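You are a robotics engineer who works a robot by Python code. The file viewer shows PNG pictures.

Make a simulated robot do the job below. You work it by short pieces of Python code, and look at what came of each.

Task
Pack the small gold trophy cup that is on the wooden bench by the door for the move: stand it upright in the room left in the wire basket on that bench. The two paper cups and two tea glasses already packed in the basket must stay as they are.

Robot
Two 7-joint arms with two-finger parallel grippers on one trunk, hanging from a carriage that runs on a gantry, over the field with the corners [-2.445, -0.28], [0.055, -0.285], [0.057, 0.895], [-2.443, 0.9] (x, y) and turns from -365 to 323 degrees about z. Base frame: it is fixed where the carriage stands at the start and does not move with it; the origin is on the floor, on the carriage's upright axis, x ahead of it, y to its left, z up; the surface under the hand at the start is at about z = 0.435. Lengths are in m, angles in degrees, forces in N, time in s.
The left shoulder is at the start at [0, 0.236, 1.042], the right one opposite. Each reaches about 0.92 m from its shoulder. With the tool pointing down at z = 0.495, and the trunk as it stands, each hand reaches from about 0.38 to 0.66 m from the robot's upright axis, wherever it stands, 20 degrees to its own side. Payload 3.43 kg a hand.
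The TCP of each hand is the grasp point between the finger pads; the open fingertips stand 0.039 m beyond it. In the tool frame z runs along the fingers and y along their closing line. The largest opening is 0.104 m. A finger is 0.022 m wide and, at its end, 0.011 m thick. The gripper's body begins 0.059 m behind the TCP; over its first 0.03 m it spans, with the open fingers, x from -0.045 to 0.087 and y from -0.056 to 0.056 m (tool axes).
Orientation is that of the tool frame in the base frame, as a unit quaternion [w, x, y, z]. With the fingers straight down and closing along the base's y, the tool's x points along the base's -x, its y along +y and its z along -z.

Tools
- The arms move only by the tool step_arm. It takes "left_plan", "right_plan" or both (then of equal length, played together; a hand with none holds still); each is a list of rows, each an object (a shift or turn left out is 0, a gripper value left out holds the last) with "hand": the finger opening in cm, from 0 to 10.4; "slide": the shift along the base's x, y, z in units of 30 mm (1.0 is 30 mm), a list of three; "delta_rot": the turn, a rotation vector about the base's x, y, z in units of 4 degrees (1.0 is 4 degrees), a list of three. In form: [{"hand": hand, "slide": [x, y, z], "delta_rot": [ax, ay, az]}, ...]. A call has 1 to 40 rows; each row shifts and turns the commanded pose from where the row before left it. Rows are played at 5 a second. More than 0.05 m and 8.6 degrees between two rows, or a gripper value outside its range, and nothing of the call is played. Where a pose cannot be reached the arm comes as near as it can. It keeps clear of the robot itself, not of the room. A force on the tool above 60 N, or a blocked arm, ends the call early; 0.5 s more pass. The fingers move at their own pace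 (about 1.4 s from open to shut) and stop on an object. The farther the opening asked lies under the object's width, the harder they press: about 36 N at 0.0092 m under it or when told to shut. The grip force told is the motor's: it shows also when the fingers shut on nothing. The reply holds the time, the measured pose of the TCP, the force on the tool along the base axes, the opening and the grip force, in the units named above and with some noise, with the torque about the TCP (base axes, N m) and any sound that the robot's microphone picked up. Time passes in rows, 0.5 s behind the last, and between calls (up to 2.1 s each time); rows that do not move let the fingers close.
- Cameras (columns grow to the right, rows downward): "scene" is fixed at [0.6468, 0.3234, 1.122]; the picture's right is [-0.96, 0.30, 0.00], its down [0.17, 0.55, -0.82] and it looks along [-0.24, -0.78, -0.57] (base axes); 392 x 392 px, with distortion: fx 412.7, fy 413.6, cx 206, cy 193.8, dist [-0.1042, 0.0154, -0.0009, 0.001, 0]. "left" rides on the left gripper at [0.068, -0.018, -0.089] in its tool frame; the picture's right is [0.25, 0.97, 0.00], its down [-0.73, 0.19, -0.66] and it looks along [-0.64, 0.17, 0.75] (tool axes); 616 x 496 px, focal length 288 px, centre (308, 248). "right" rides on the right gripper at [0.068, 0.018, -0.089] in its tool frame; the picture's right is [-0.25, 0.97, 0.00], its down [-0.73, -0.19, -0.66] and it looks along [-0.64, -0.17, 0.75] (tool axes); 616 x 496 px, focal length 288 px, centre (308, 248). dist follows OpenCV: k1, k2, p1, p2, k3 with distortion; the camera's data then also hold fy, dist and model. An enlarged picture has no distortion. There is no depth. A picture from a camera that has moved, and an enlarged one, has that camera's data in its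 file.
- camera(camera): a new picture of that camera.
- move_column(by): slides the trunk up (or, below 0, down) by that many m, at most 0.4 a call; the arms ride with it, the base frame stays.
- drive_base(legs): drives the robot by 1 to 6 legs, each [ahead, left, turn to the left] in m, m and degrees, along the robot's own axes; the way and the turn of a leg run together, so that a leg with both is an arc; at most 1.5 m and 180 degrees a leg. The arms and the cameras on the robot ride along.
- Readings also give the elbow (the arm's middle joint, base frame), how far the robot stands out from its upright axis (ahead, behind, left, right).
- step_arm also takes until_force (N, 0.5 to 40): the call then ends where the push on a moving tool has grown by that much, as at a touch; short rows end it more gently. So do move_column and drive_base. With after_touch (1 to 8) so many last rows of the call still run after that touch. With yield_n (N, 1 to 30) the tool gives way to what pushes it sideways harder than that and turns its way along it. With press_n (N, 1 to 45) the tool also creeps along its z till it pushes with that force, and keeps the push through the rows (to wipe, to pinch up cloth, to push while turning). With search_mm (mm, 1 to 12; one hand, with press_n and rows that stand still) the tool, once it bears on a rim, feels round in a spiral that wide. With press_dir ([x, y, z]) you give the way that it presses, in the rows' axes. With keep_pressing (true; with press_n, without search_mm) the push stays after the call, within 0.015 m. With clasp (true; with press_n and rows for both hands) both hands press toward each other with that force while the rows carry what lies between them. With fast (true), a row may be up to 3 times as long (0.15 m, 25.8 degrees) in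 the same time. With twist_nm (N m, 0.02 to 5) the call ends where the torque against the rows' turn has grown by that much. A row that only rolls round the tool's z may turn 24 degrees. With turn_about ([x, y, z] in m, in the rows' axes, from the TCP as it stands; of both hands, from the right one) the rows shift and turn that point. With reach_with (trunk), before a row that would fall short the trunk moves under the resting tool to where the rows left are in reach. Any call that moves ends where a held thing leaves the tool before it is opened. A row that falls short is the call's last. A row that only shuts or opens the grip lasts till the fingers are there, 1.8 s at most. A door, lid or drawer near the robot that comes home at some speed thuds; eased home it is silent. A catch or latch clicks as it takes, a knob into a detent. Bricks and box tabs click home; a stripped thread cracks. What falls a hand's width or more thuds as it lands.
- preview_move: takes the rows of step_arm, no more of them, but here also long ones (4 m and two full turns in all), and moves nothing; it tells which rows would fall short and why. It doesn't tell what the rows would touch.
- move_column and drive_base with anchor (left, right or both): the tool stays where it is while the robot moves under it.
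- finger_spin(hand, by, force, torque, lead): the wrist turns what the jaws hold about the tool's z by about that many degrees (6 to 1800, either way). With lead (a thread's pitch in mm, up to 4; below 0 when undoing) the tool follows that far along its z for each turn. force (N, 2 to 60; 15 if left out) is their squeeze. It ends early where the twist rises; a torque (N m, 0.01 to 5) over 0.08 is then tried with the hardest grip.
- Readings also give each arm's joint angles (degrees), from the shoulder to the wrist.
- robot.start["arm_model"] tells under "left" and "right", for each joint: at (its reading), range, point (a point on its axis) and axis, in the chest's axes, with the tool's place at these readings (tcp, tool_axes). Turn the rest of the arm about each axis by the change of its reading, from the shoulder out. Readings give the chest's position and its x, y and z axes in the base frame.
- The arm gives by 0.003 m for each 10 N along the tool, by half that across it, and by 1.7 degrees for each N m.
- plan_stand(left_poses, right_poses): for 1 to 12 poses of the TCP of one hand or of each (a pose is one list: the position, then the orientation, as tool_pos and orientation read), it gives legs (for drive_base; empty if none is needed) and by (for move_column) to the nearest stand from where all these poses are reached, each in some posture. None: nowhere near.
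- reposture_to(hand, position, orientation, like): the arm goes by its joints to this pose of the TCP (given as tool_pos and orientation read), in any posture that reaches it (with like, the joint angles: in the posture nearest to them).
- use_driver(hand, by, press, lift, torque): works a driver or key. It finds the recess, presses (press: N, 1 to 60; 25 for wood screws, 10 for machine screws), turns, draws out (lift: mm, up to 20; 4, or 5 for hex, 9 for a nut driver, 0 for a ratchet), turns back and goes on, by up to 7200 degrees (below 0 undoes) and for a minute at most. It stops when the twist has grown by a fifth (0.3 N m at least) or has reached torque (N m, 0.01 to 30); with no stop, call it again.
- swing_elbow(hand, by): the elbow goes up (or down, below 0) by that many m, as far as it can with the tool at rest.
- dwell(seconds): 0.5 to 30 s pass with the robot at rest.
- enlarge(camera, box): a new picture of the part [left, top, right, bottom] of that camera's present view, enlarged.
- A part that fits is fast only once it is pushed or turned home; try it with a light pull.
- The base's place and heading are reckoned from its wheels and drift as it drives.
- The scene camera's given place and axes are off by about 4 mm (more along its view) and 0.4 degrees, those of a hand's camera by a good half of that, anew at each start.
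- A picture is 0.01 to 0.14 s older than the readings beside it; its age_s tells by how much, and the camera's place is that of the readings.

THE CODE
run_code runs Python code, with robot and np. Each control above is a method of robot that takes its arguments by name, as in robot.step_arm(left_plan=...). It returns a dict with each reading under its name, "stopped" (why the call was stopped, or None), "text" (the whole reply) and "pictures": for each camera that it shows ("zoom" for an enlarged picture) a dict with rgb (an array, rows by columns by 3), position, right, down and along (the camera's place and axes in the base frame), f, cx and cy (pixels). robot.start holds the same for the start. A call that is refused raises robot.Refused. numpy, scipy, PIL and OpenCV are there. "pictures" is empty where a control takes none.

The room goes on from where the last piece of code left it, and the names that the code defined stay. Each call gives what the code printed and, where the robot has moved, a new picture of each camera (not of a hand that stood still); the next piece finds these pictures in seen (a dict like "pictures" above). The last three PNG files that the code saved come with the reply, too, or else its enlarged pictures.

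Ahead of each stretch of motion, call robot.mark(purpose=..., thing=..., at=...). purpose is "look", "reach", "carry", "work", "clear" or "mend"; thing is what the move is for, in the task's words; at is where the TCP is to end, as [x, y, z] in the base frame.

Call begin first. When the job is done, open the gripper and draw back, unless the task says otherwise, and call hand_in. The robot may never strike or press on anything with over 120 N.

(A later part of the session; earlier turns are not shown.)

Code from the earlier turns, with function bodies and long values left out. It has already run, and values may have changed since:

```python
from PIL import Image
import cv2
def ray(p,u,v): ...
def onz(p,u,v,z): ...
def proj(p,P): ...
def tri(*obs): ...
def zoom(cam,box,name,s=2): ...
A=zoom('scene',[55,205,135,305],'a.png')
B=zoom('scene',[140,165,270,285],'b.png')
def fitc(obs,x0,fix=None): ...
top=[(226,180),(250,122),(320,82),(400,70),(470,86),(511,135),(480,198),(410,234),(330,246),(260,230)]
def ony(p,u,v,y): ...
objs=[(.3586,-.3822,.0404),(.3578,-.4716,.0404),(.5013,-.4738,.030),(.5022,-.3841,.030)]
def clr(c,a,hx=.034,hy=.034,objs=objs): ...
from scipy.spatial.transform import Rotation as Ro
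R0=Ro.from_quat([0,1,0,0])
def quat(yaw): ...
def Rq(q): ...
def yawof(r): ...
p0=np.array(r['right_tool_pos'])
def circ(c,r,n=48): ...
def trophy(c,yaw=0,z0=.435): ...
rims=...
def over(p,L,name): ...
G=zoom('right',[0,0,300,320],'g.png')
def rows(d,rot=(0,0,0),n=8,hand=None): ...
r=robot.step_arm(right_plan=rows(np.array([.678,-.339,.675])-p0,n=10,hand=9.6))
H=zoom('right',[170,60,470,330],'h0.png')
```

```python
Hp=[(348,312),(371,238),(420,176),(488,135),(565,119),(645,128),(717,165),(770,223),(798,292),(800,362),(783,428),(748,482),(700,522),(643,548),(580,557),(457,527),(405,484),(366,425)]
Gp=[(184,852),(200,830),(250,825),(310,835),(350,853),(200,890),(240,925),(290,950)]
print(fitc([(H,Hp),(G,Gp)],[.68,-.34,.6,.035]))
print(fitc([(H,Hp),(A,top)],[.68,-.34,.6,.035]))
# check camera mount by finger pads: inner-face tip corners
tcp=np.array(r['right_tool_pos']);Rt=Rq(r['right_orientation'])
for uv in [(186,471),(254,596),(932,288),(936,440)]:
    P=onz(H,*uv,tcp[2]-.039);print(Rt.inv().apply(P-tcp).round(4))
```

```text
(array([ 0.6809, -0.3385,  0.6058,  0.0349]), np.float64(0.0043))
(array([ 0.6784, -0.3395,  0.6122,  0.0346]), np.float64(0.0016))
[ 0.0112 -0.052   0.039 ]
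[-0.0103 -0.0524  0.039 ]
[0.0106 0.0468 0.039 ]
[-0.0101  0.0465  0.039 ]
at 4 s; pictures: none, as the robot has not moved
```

```python
r=robot.step_arm(right_plan=rows(np.array([.678,-.3378,.599])-tcp,n=6)+[{'hand':8.0},{'hand':7.0},{'hand':6.0},{},{}])
print(r['text'],yawof(r))
I=zoom('scene',[35,170,165,310],'i.png')
```

```text
time: 7.8
left_tool_pos: [0.3487, 0.1509, 0.7446]
left_orientation: [0.001, -0.262, 0.965, 0.0]
left_ft_force: [0.3, -0.3, -1.3]
left_mean force: [-0.13, 0.14, -0.03]
left_moment: [-0.01, 0.01, -0.03]
left_width: 0.1044
left_finger_force: 0.1
left_joint angles: [-38.8, -29.5, 79.7, 66.7, 70.0, -159.3, 108.8]
left_elbow: [-0.0029, 0.2039, 0.8242]
right_tool_pos: [0.676, -0.3378, 0.5973]
right_orientation: [0.0, -0.264, 0.965, -0.001]
right_ft_force: [-0.4, 0.2, 1.1]
right_mean force: [-0.17, -0.21, 0.02]
right_moment: [-0.03, -0.03, -0.02]
right_width: 0.0706
right_finger_force: 32.6
right_joint angles: [46.3, -0.8, 51.7, 46.1, 40.7, -119.7, -5.6]
right_elbow: [0.3107, -0.2362, 0.8025]
right joints allow a turn about the tool's z of: [180.0, -170.0]
trunk travel left (down, up): [-0.055, 0.585]
robot x, y, heading: [0.0538, 0.0102, 30.3]
stands out: [0.421, 0.152, 0.372, 0.672]
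chest position: [0.0522, 0.0089, 1.0378]
chest axes: [[0.8623, 0.5064, 0.0], [-0.5064, 0.8623, 0.0], [0.0, 0.0, 1.0]] [-0.11591151  0.         30.6006386 ]
at 8 s; pictures: scene, right, i.png
```

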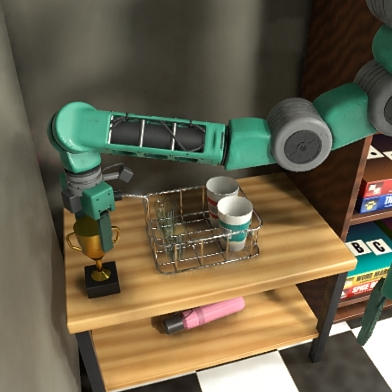

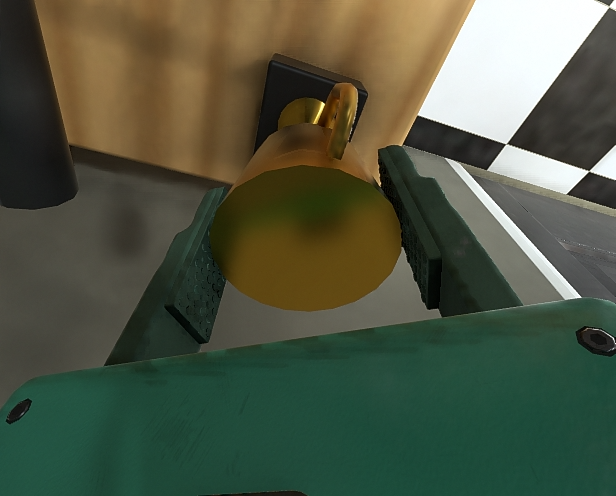

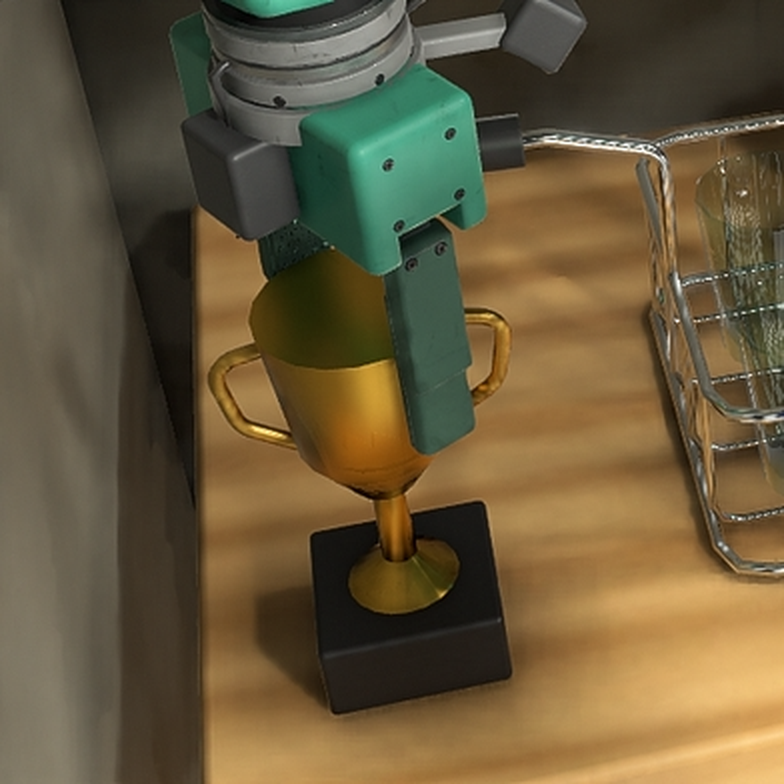

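```python
J=zoom('right',[210,30,410,190],'j.png')
rg=r;tg=np.array(r['right_tool_pos'])
robot.mark(purpose='carry',thing='small gold trophy cup',at=[.438,-.427,.603])
r=robot.step_arm(right_plan=rows([0,0,.12],n=8))
print(r['text'],yawof(r))
K=zoom('right',[210,30,410,190],'k.png')
```

```text
time: 9.8
left_tool_pos: [0.3486, 0.1511, 0.7446]
left_orientation: [0.001, -0.262, 0.965, 0.0]
left_ft_force: [0.2, 0.6, 1.1]
left_moment: [-0.01, -0.03, 0.02]
left_width: 0.1044
left_finger_force: 0.0
left_joint angles: [-38.8, -29.5, 79.7, 66.7, 70.0, -159.3, 108.8]
left_elbow: [-0.0029, 0.2039, 0.8242]
right_tool_pos: [0.6763, -0.3378, 0.7176]
right_orientation: [0.0, -0.264, 0.965, -0.001]
right_ft_force: [0.4, -0.5, -2.8]
right_moment: [-0.06, 0.04, -0.04]
right_width: 0.0706
right_finger_force: 32.9
right_joint angles: [46.2, -2.0, 68.3, 42.6, 53.9, -140.0, 7.7]
right_elbow: [0.3207, -0.2407, 0.8471]
right joints allow a turn about the tool's z of: [170.0, -200.0]
trunk travel left (down, up): [-0.055, 0.585]
robot x, y, heading: [0.0538, 0.0102, 30.3]
stands out: [0.418, 0.152, 0.373, 0.672]
chest position: [0.0521, 0.009, 1.0378]
chest axes: [[0.8623, 0.5065, 0.0], [-0.5065, 0.8623, 0.0001], [0.0001, -0.0001, 1.0]] [-0.11591151  0.         30.6006386 ]
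at 10 s; pictures: scene, right, j.png, k.png
```

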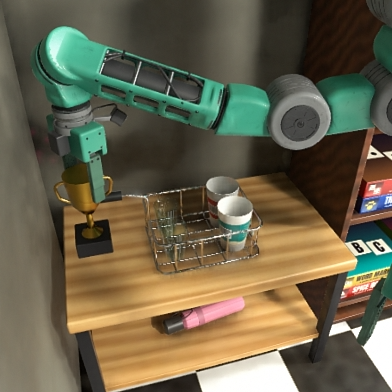

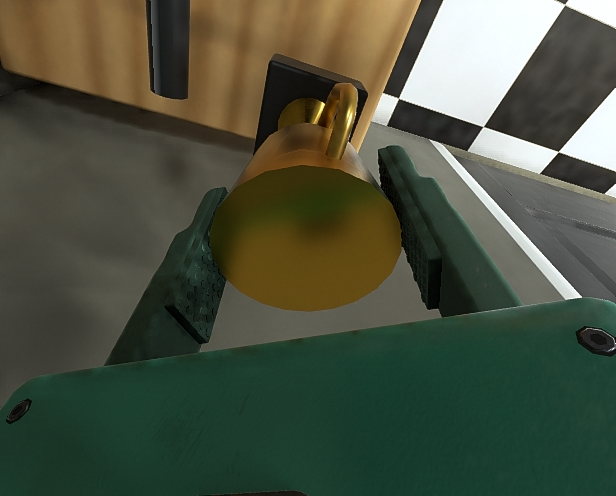

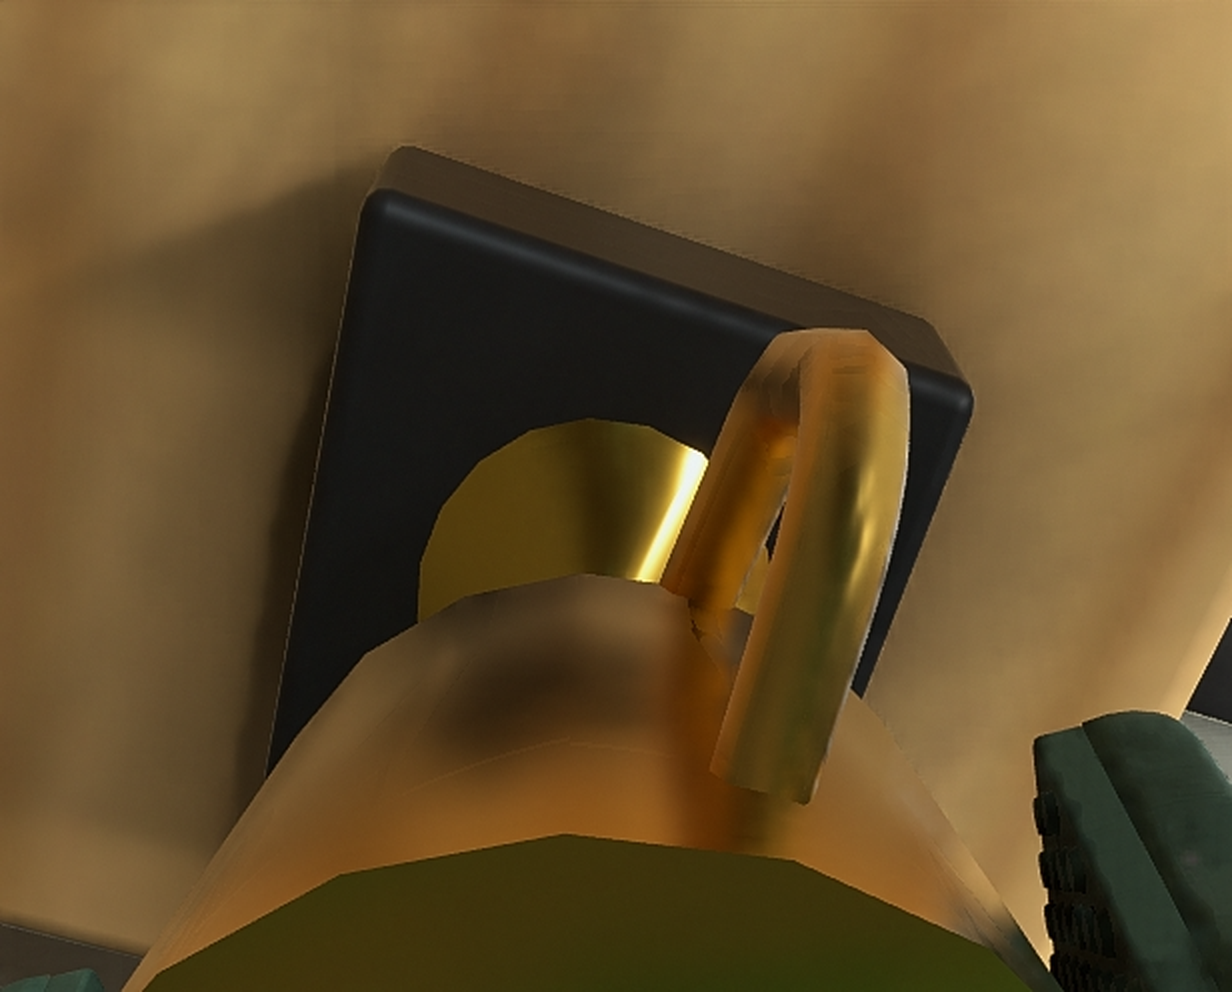

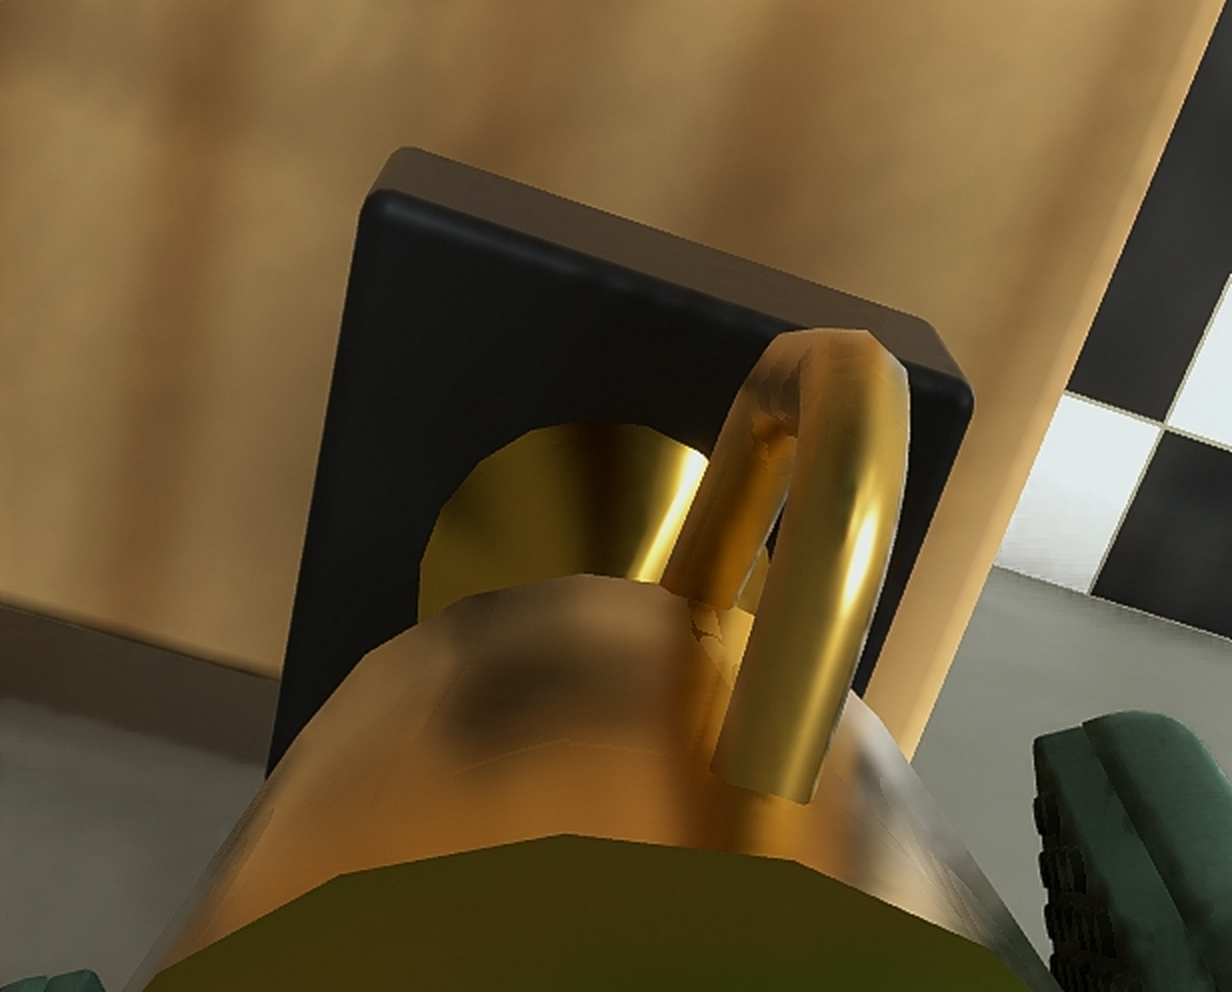

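```python
a=onz(J,400,143,.436);b=onz(J,932,320,.436)
e=(b-a)[:2];w=np.linalg.norm(e);e/=w
cen=(a+b)[:2]/2+np.array([e[1],-e[0]])*w/2
tyaw=np.degrees(np.arctan2(-e[0],e[1]))
print(a,b,w,cen,cen-tg[:2],tyaw)
turn=-45-tyaw
off=Ro.from_euler('z',turn,degrees=True).apply([*(cen-tg[:2]),0])
print('turn',turn,'off',off)
assert abs(tyaw)<5 and np.linalg.norm(off)<.008
from scipy.interpolate import CubicSpline
p0=np.array(r['right_tool_pos'])
W=np.array([p0,[.635,-.339,.752],[.56,-.350,.768],[.485,-.385,.762],[.436,-.427,.745]])
s=np.r_[0,np.cumsum(np.linalg.norm(np.diff(W,axis=0),axis=1))];s/=s[-1]
n=14;t=np.linspace(0,1,n+1);u=t*t*(3-2*t);P=CubicSpline(s,W)(u)
plan=[{'slide':[float(x) for x in d/.03],'delta_rot':[0,0,float(turn*k/4)]} for d,k in zip(np.diff(P,axis=0),np.diff(u))]
pv=robot.preview_move(right_plan=plan)['text'];print(pv)
if 'every row' in pv:
    r=robot.step_arm(right_plan=plan)
    print(r['text'],yawof(r))
    L=zoom('right',[130,0,490,260],'l.png')
    M=zoom('scene',[130,130,280,285],'m.png')
```

```text
[ 0.64552972 -0.37247933  0.436     ] [ 0.64557122 -0.30507563  0.436     ] 0.06740371829210391 [ 0.67925232 -0.33879823] [ 0.00325232 -0.00099823] -0.03527459520127822
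turn -44.96472540479872 off [ 0.00159574 -0.00300461  0.        ]
every row is in reach
time: 12.9
left_tool_pos: [0.3487, 0.1511, 0.7446]
left_orientation: [0.001, -0.262, 0.965, 0.0]
left_ft_force: [-0.2, 0.0, 0.8]
left_moment: [0.02, -0.01, 0.0]
left_width: 0.1044
left_finger_force: 0.0
left_joint angles: [-38.8, -29.7, 80.1, 66.3, 69.5, -158.8, 108.3]
left_elbow: [-0.0009, 0.2032, 0.8253]
right_tool_pos: [0.4381, -0.4274, 0.7453]
right_orientation: [-0.001, 0.125, 0.992, 0.001]
right_ft_force: [0.3, -0.3, -2.7]
right_moment: [-0.04, 0.03, 0.0]
right_width: 0.0706
right_finger_force: 32.6
right_joint angles: [71.6, -54.4, 92.0, 76.8, 64.0, -152.5, 37.3]
right_elbow: [0.172, -0.1916, 0.8408]
right joints allow a turn about the tool's z of: [140.0, -220.0]
trunk travel left (down, up): [-0.055, 0.585]
robot x, y, heading: [0.0538, 0.0102, 30.3]
stands out: [0.387, 0.152, 0.373, 0.629]
chest position: [0.0522, 0.009, 1.0379]
chest axes: [[0.8623, 0.5065, 0.0], [-0.5065, 0.8623, 0.0001], [0.0, -0.0001, 1.0]] [  0.11490998   0.11490998 -14.36374747]
at 13 s; pictures: scene, right, l.png, m.png
```

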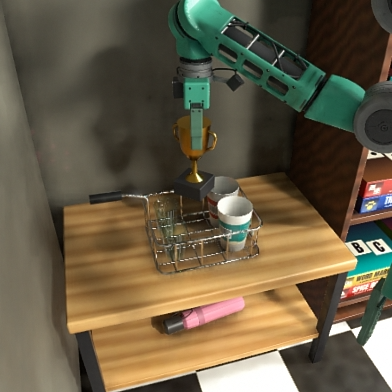

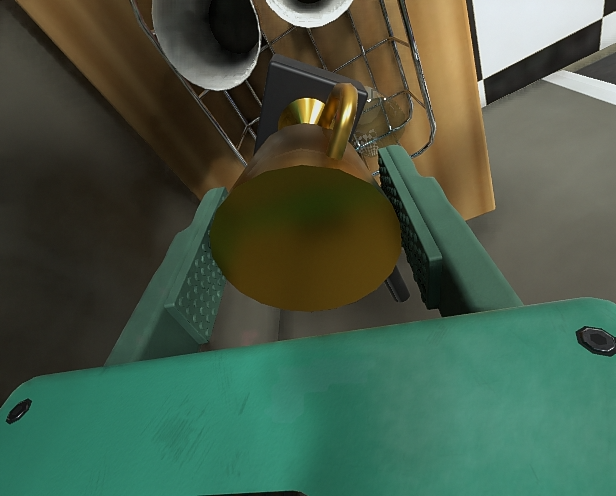

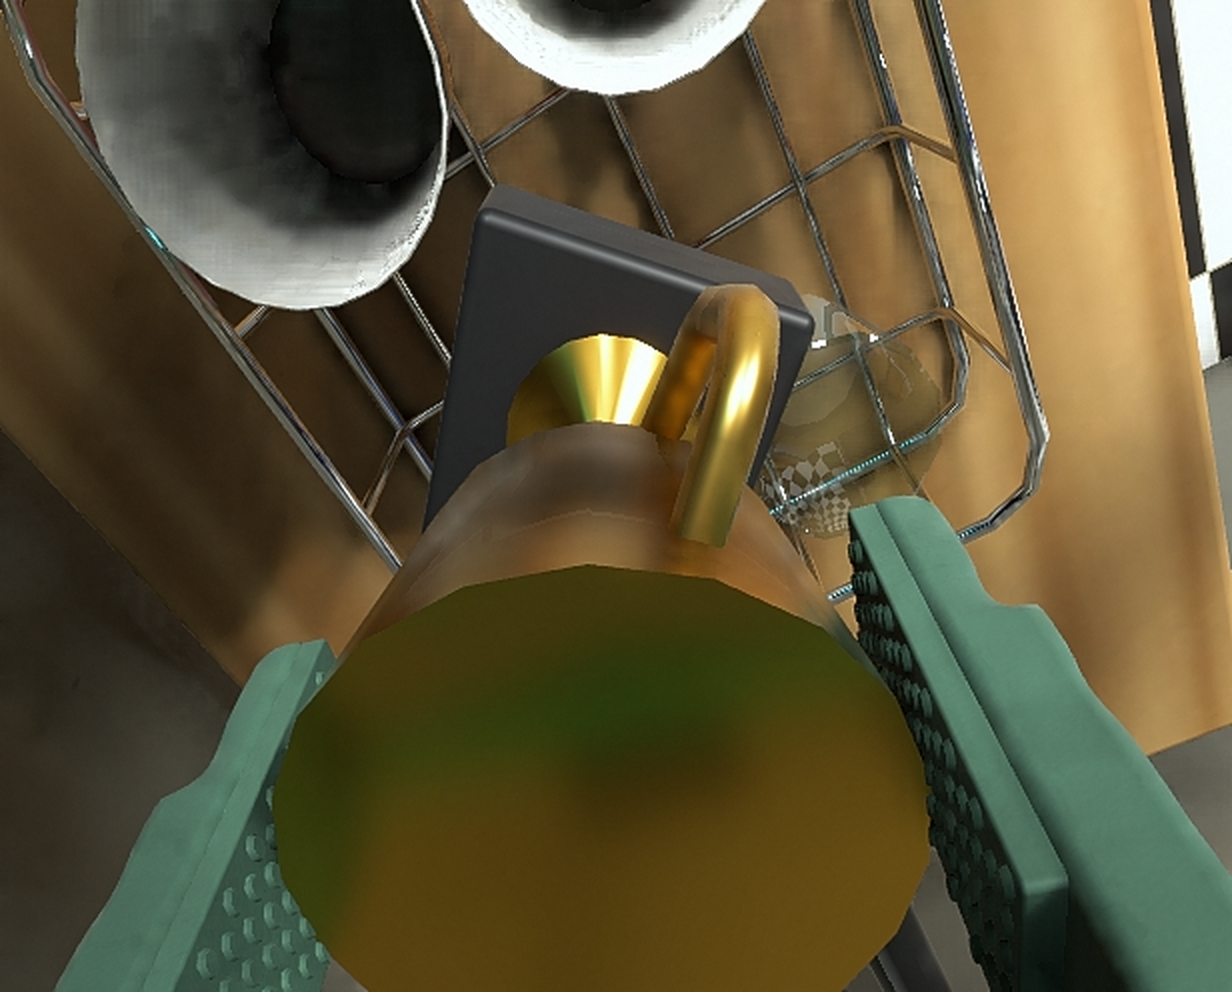

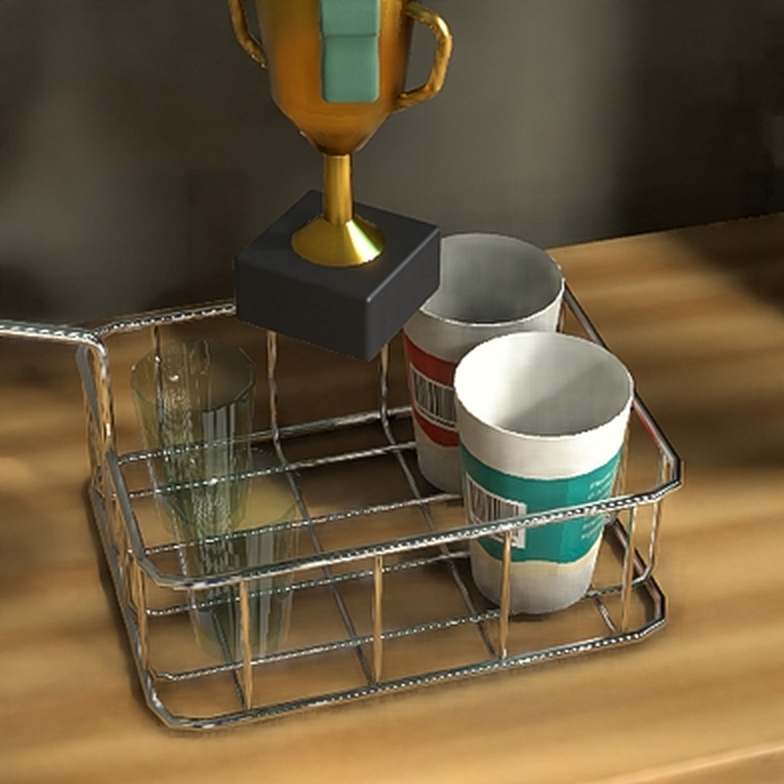

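```python
tcp=np.array(r['right_tool_pos']);zb=.436+tcp[2]-tg[2]
red=fitc([(L,[(77,40),(88,120),(130,210),(200,280),(300,309),(380,285),(432,220),(447,130),(436,50)])],[.36,-.47,.559,.04],{2:.559})
gr=fitc([(L,[(470,12),(505,55),(560,87),(620,95),(680,80),(730,48),(760,8)])],[.36,-.38,.559,.04],{2:.559,3:.0403})
print(red,gr)
a=onz(L,497,181,zb);b=onz(L,787,279,zb)
e=(b-a)[:2];w=np.linalg.norm(e);e/=w
cen2=(a+b)[:2]/2+np.array([e[1],-e[0]])*w/2;print(w,cen2,np.degrees(np.arctan2(-e[0],e[1])))
sh=(red[0][:2]+gr[0][:2])/2-np.array([.3582,-.4269]);print('shift',sh)
o2=[(x+sh[0],y+sh[1],rr) for x,y,rr in objs]
print('clear',clr(cen2,np.radians(-45),objs=o2).round(4),'handles',clr(cen2,np.radians(-45),.049,.003,objs=o2).round(4))
rims2=[[P+[*sh,0] for P in l] for l in rims]
over(L,rims2+trophy(cen2,-45,.559)[:1]+trophy(cen2,-45,.44)[:1],'l2.png')
# scene-only relative check
pc=np.mean([onz(M,*q,zb+.035) for q in [(234,260),(368,299),(440,226),(312,191)]],axis=0);print('plinth by scene',pc)
sc=[fitc([(B,pts)],[.4,-.4,z,.04],{2:z})[0] for pts,z in [([(467,280),(490,235),(570,215),(640,232),(678,280),(650,322),(570,341),(500,323)],.559),([(400,152),(430,112),(500,98),(565,115),(598,155),(570,193),(500,208),(430,193)],.559),([(82,262),(110,234),(160,224),(210,235),(230,265),(210,298),(150,310),(100,295)],.529),([(128,410),(160,448),(220,452),(265,438),(287,405),(270,372),(230,355)],.529)]]
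print(sc,clr(pc[:2],np.radians(-45),objs=[(s[0],s[1],s[3]) for s in sc]).round(4))
```

```text
(array([ 0.358 , -0.4706,  0.559 ,  0.0404]), np.float64(0.0006)) (array([ 0.3585, -0.3818,  0.559 ,  0.0403]), np.float64(0.0004))
0.0660767350806387 [ 0.43943801 -0.42925825] -45.186207377467994
shift [5.e-05 7.e-04]
clear [0.0165 0.0127 0.0108 0.0128] handles [ 0.0062  0.0437 -0.0024  0.0438]
plinth by scene [ 0.44069411 -0.432857    0.619     ]
[array([ 0.3594, -0.3824,  0.559 ,  0.0405]), array([ 0.3582, -0.4717,  0.559 ,  0.0408]), array([ 0.5022, -0.4759,  0.529 ,  0.0299]), array([ 0.5032, -0.3851,  0.529 ,  0.0298])] [0.0187 0.011  0.01   0.0142]
at 13 s; pictures: l2.png
```

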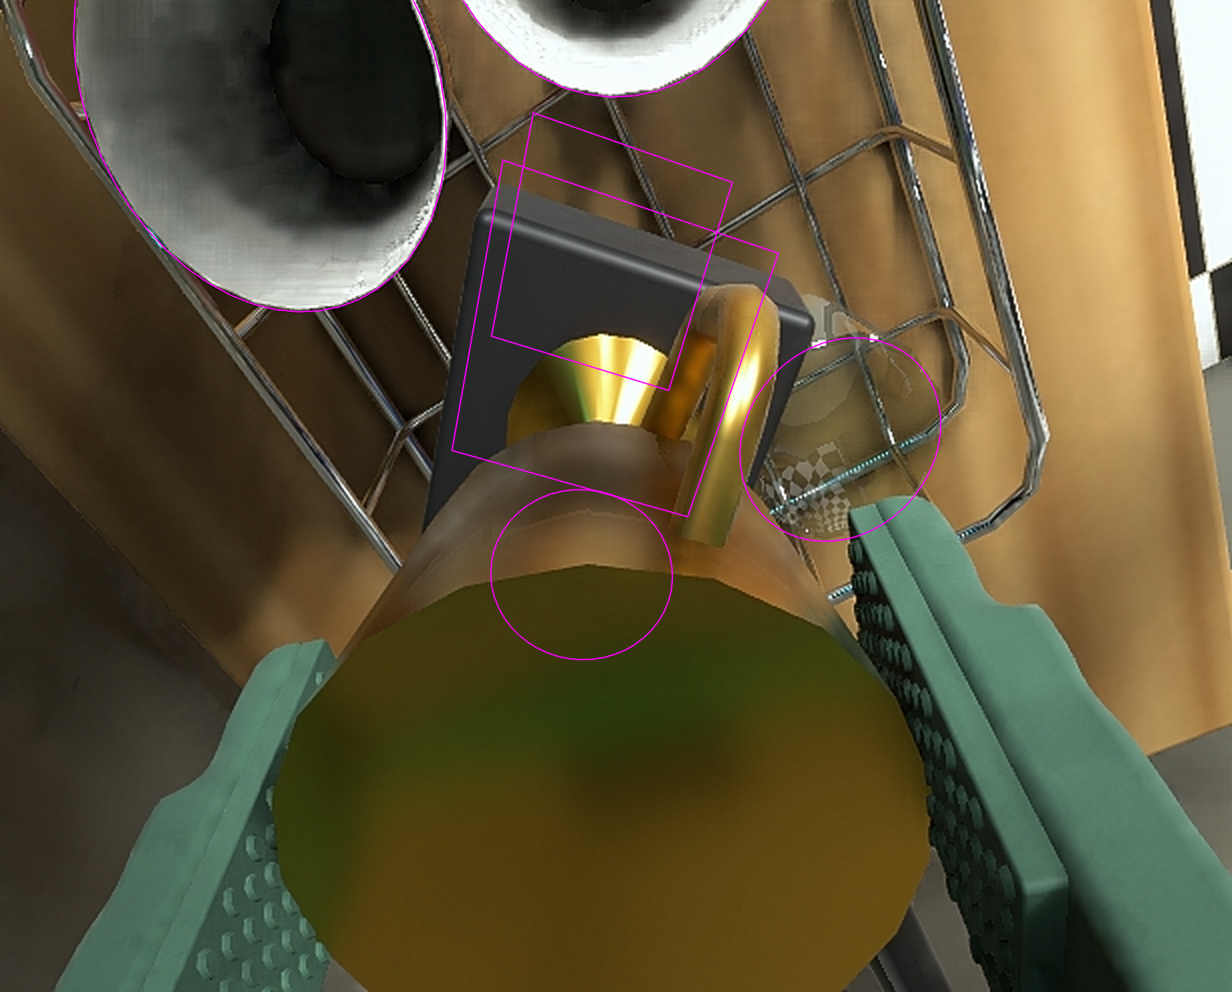

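```python
r=robot.step_arm(right_plan=rows([0,.0015,.616-tcp[2]],n=11))
print(r['stopped'],r['right_tool_pos'],r['right_ft_force'])
if r['stopped'] is None and r['right_ft_force'][2]<-0.5:
    r=robot.step_arm(right_plan=[{'slide':[0,0,-.002/.03]}]*11,until_force=3)
print(r['text'],yawof(r))
N=zoom('right',[130,0,490,260],'n.png')
O=zoom('scene',[130,130,280,285],'o.png')
```

```text
None [0.4353, -0.4254, 0.6159] [-0.3, -0.1, -3.0]
time: 17.6
left_tool_pos: [0.3486, 0.1511, 0.7446]
left_orientation: [0.001, -0.262, 0.965, 0.0]
left_ft_force: [1.4, 0.0, 0.0]
left_moment: [-0.02, -0.04, 0.03]
left_width: 0.1044
left_finger_force: 0.1
left_joint angles: [-38.8, -29.7, 80.1, 66.3, 69.5, -158.8, 108.3]
left_elbow: [-0.0009, 0.2032, 0.8253]
right_tool_pos: [0.4372, -0.4252, 0.6031]
right_orientation: [-0.001, 0.125, 0.992, 0.001]
right_ft_force: [0.1, -1.0, -2.8]
right_moment: [0.0, 0.03, 0.02]
right_width: 0.0706
right_finger_force: 32.2
right_joint angles: [71.5, -45.6, 66.1, 80.0, 44.1, -125.4, 17.5]
right_elbow: [0.1523, -0.1793, 0.7871]
right joints allow a turn about the tool's z of: [160.0, -200.0]
trunk travel left (down, up): [-0.051, 0.589]
robot x, y, heading: [0.0538, 0.0102, 30.3]
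stands out: [0.387, 0.152, 0.373, 0.633]
chest position: [0.0521, 0.009, 1.0378]
chest axes: [[0.8623, 0.5065, 0.0], [-0.5065, 0.8623, 0.0001], [0.0001, -0.0001, 1.0]]
stopped in row 8 (right hand): the force on the tool changed by as much as was asked; the commanded pose now lies on the row's line, as far along as the tool got [  0.11490998   0.11490998 -14.36374747]
at 18 s; pictures: scene, right, n.png, o.png
```

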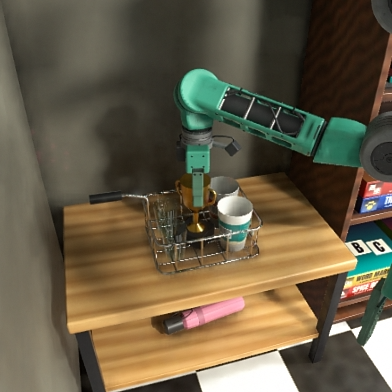

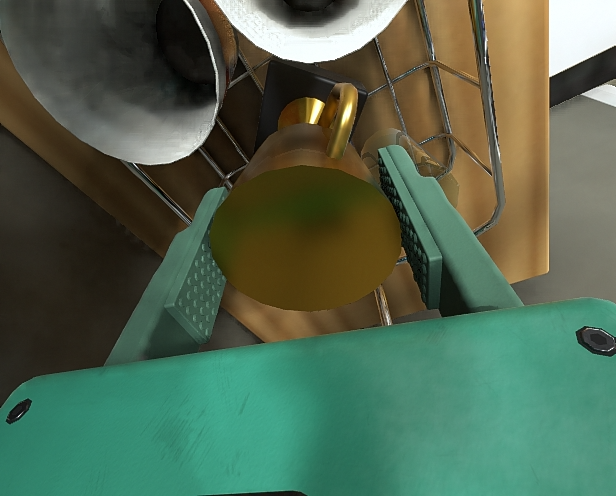

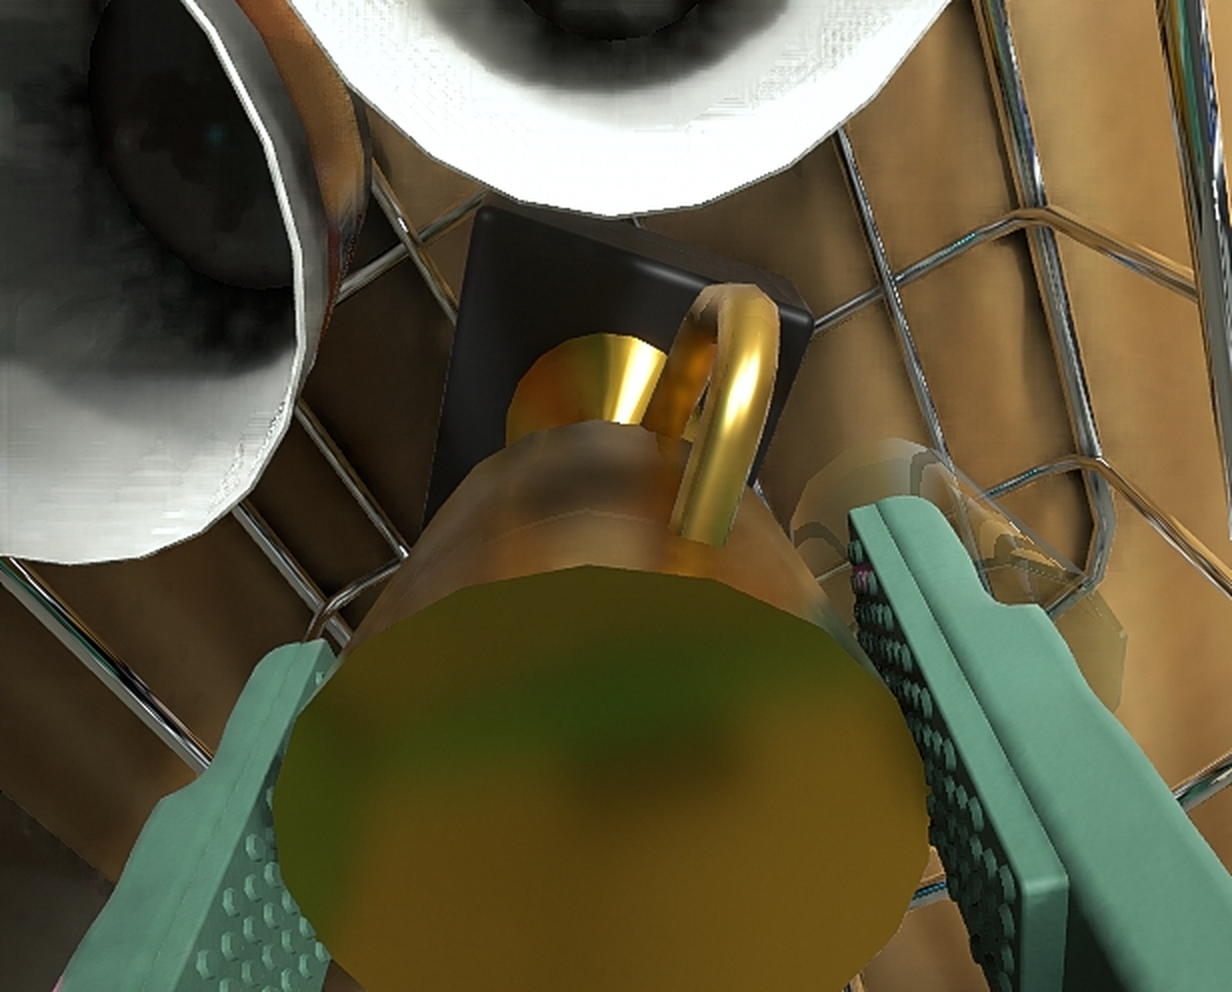

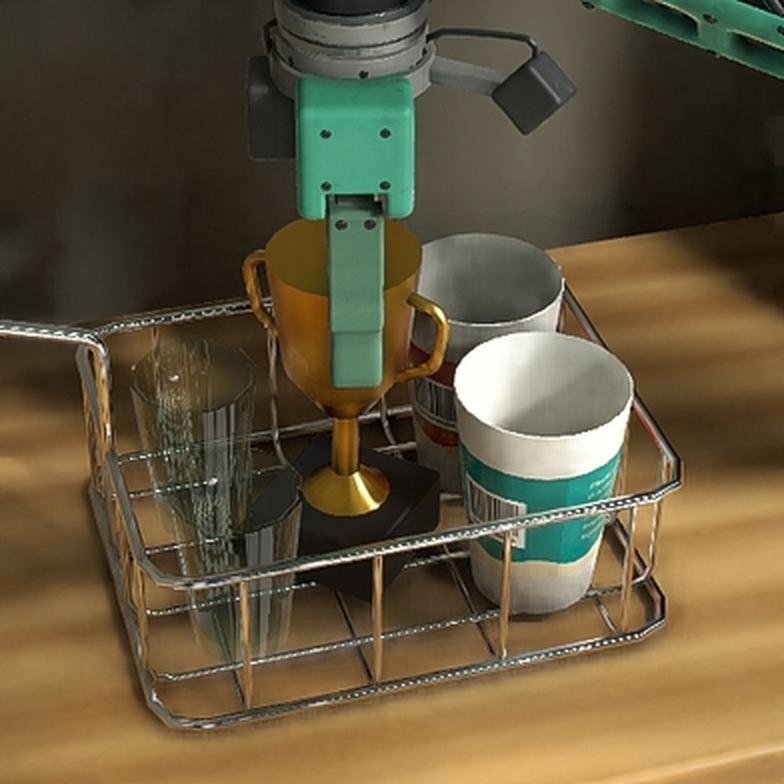

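```python
r=robot.step_arm(right_plan=[{'slide':[0,0,-.0012/.03]},{},{}])
print(r['stopped'],r['right_tool_pos'],r['right_ft_force'],r.get('right_mean force'),r['right_moment'])
```

```text
None [0.4372, -0.4252, 0.603] [-0.2, -0.9, -0.7] [0.19, 0.26, -0.3] [-0.02, 0.0, 0.02]
at 18 s; pictures: scene
```

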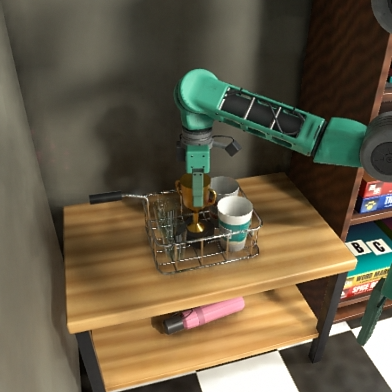

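```python
robot.mark(purpose='clear',thing='small gold trophy cup',at=[.437,-.425,.753])
r=robot.step_arm(right_plan=[{'hand':9.0}]*4+rows([0,0,.15],n=9))
print(r['text'])
Q=zoom('scene',[140,165,270,285],'q.png')
S=zoom('right',[110,0,490,260],'s.png')
over(S,rims2+trophy((.4385,-.427),-45,.441),'s.png')
over(Q,[circ(s[:3],s[3]) for s in sc],'q2.png')
```

```text
time: 21.8
left_tool_pos: [0.3487, 0.1511, 0.7445]
left_orientation: [0.001, -0.262, 0.965, 0.0]
left_ft_force: [0.3, 0.8, 0.1]
left_moment: [-0.05, 0.0, 0.0]
left_width: 0.1044
left_finger_force: 0.1
left_joint angles: [-38.8, -29.7, 80.0, 66.4, 69.5, -158.8, 108.3]
left_elbow: [-0.0009, 0.2032, 0.8253]
right_tool_pos: [0.4372, -0.4269, 0.7542]
right_orientation: [-0.001, 0.125, 0.992, 0.0]
right_ft_force: [0.0, 0.5, -0.1]
right_moment: [0.01, 0.0, 0.03]
right_width: 0.0896
right_finger_force: 0.1
right_joint angles: [71.6, -52.7, 89.8, 79.3, 69.0, -158.3, 42.2]
right_elbow: [0.1691, -0.1945, 0.8337]
right joints allow a turn about the tool's z of: [130.0, -220.0]
trunk travel left (down, up): [-0.051, 0.589]
robot x, y, heading: [0.0538, 0.0102, 30.3]
stands out: [0.387, 0.152, 0.373, 0.627]
chest position: [0.0521, 0.009, 1.0382]
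chest axes: [[0.8623, 0.5065, 0.0], [-0.5065, 0.8623, 0.0001], [0.0001, -0.0001, 1.0]]
at 22 s; pictures: scene, right, q.png, s.png, q2.png
```

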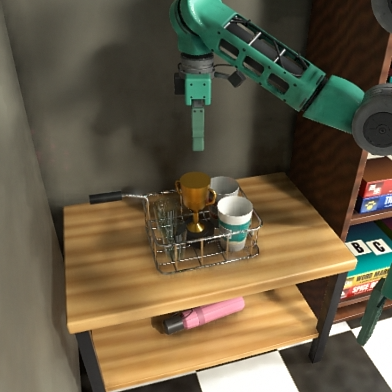

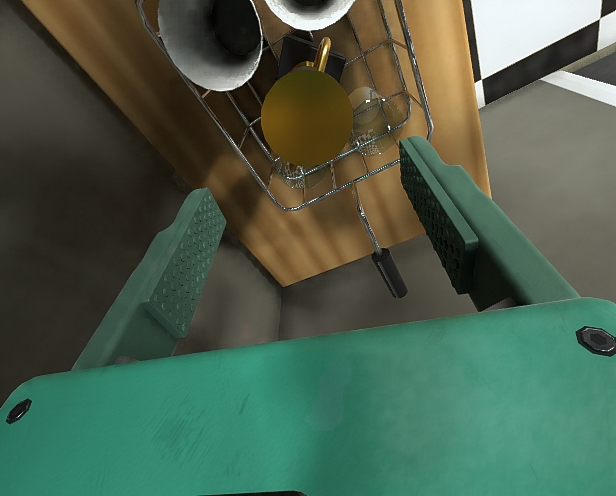

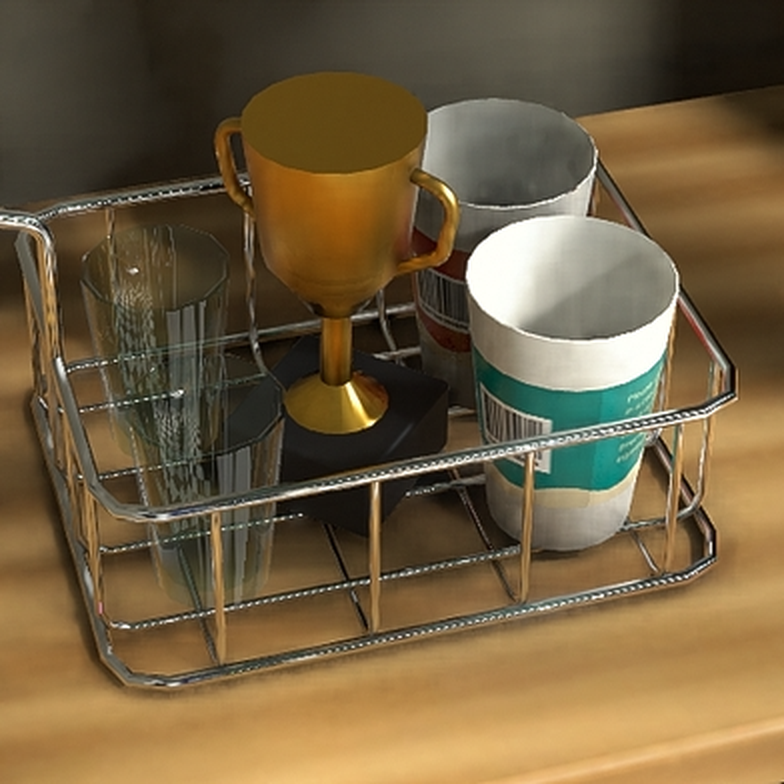

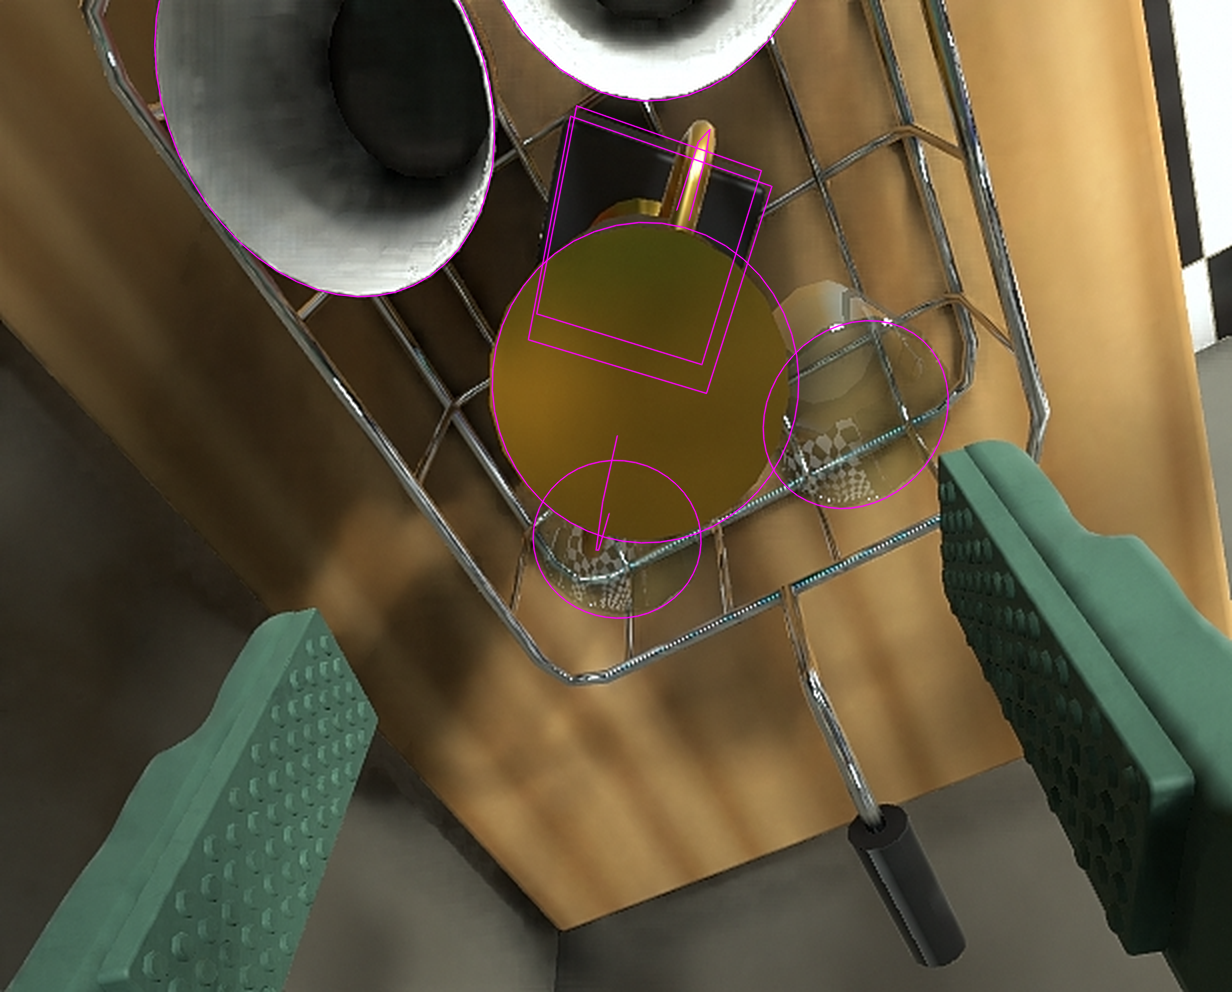

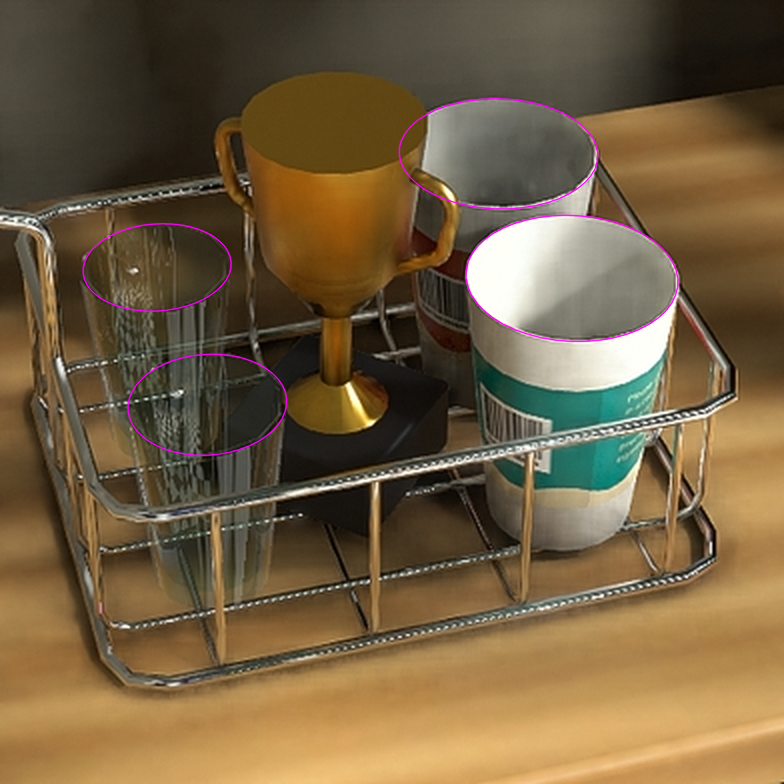

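Request:
hand_in()

```text
Handed in.
```

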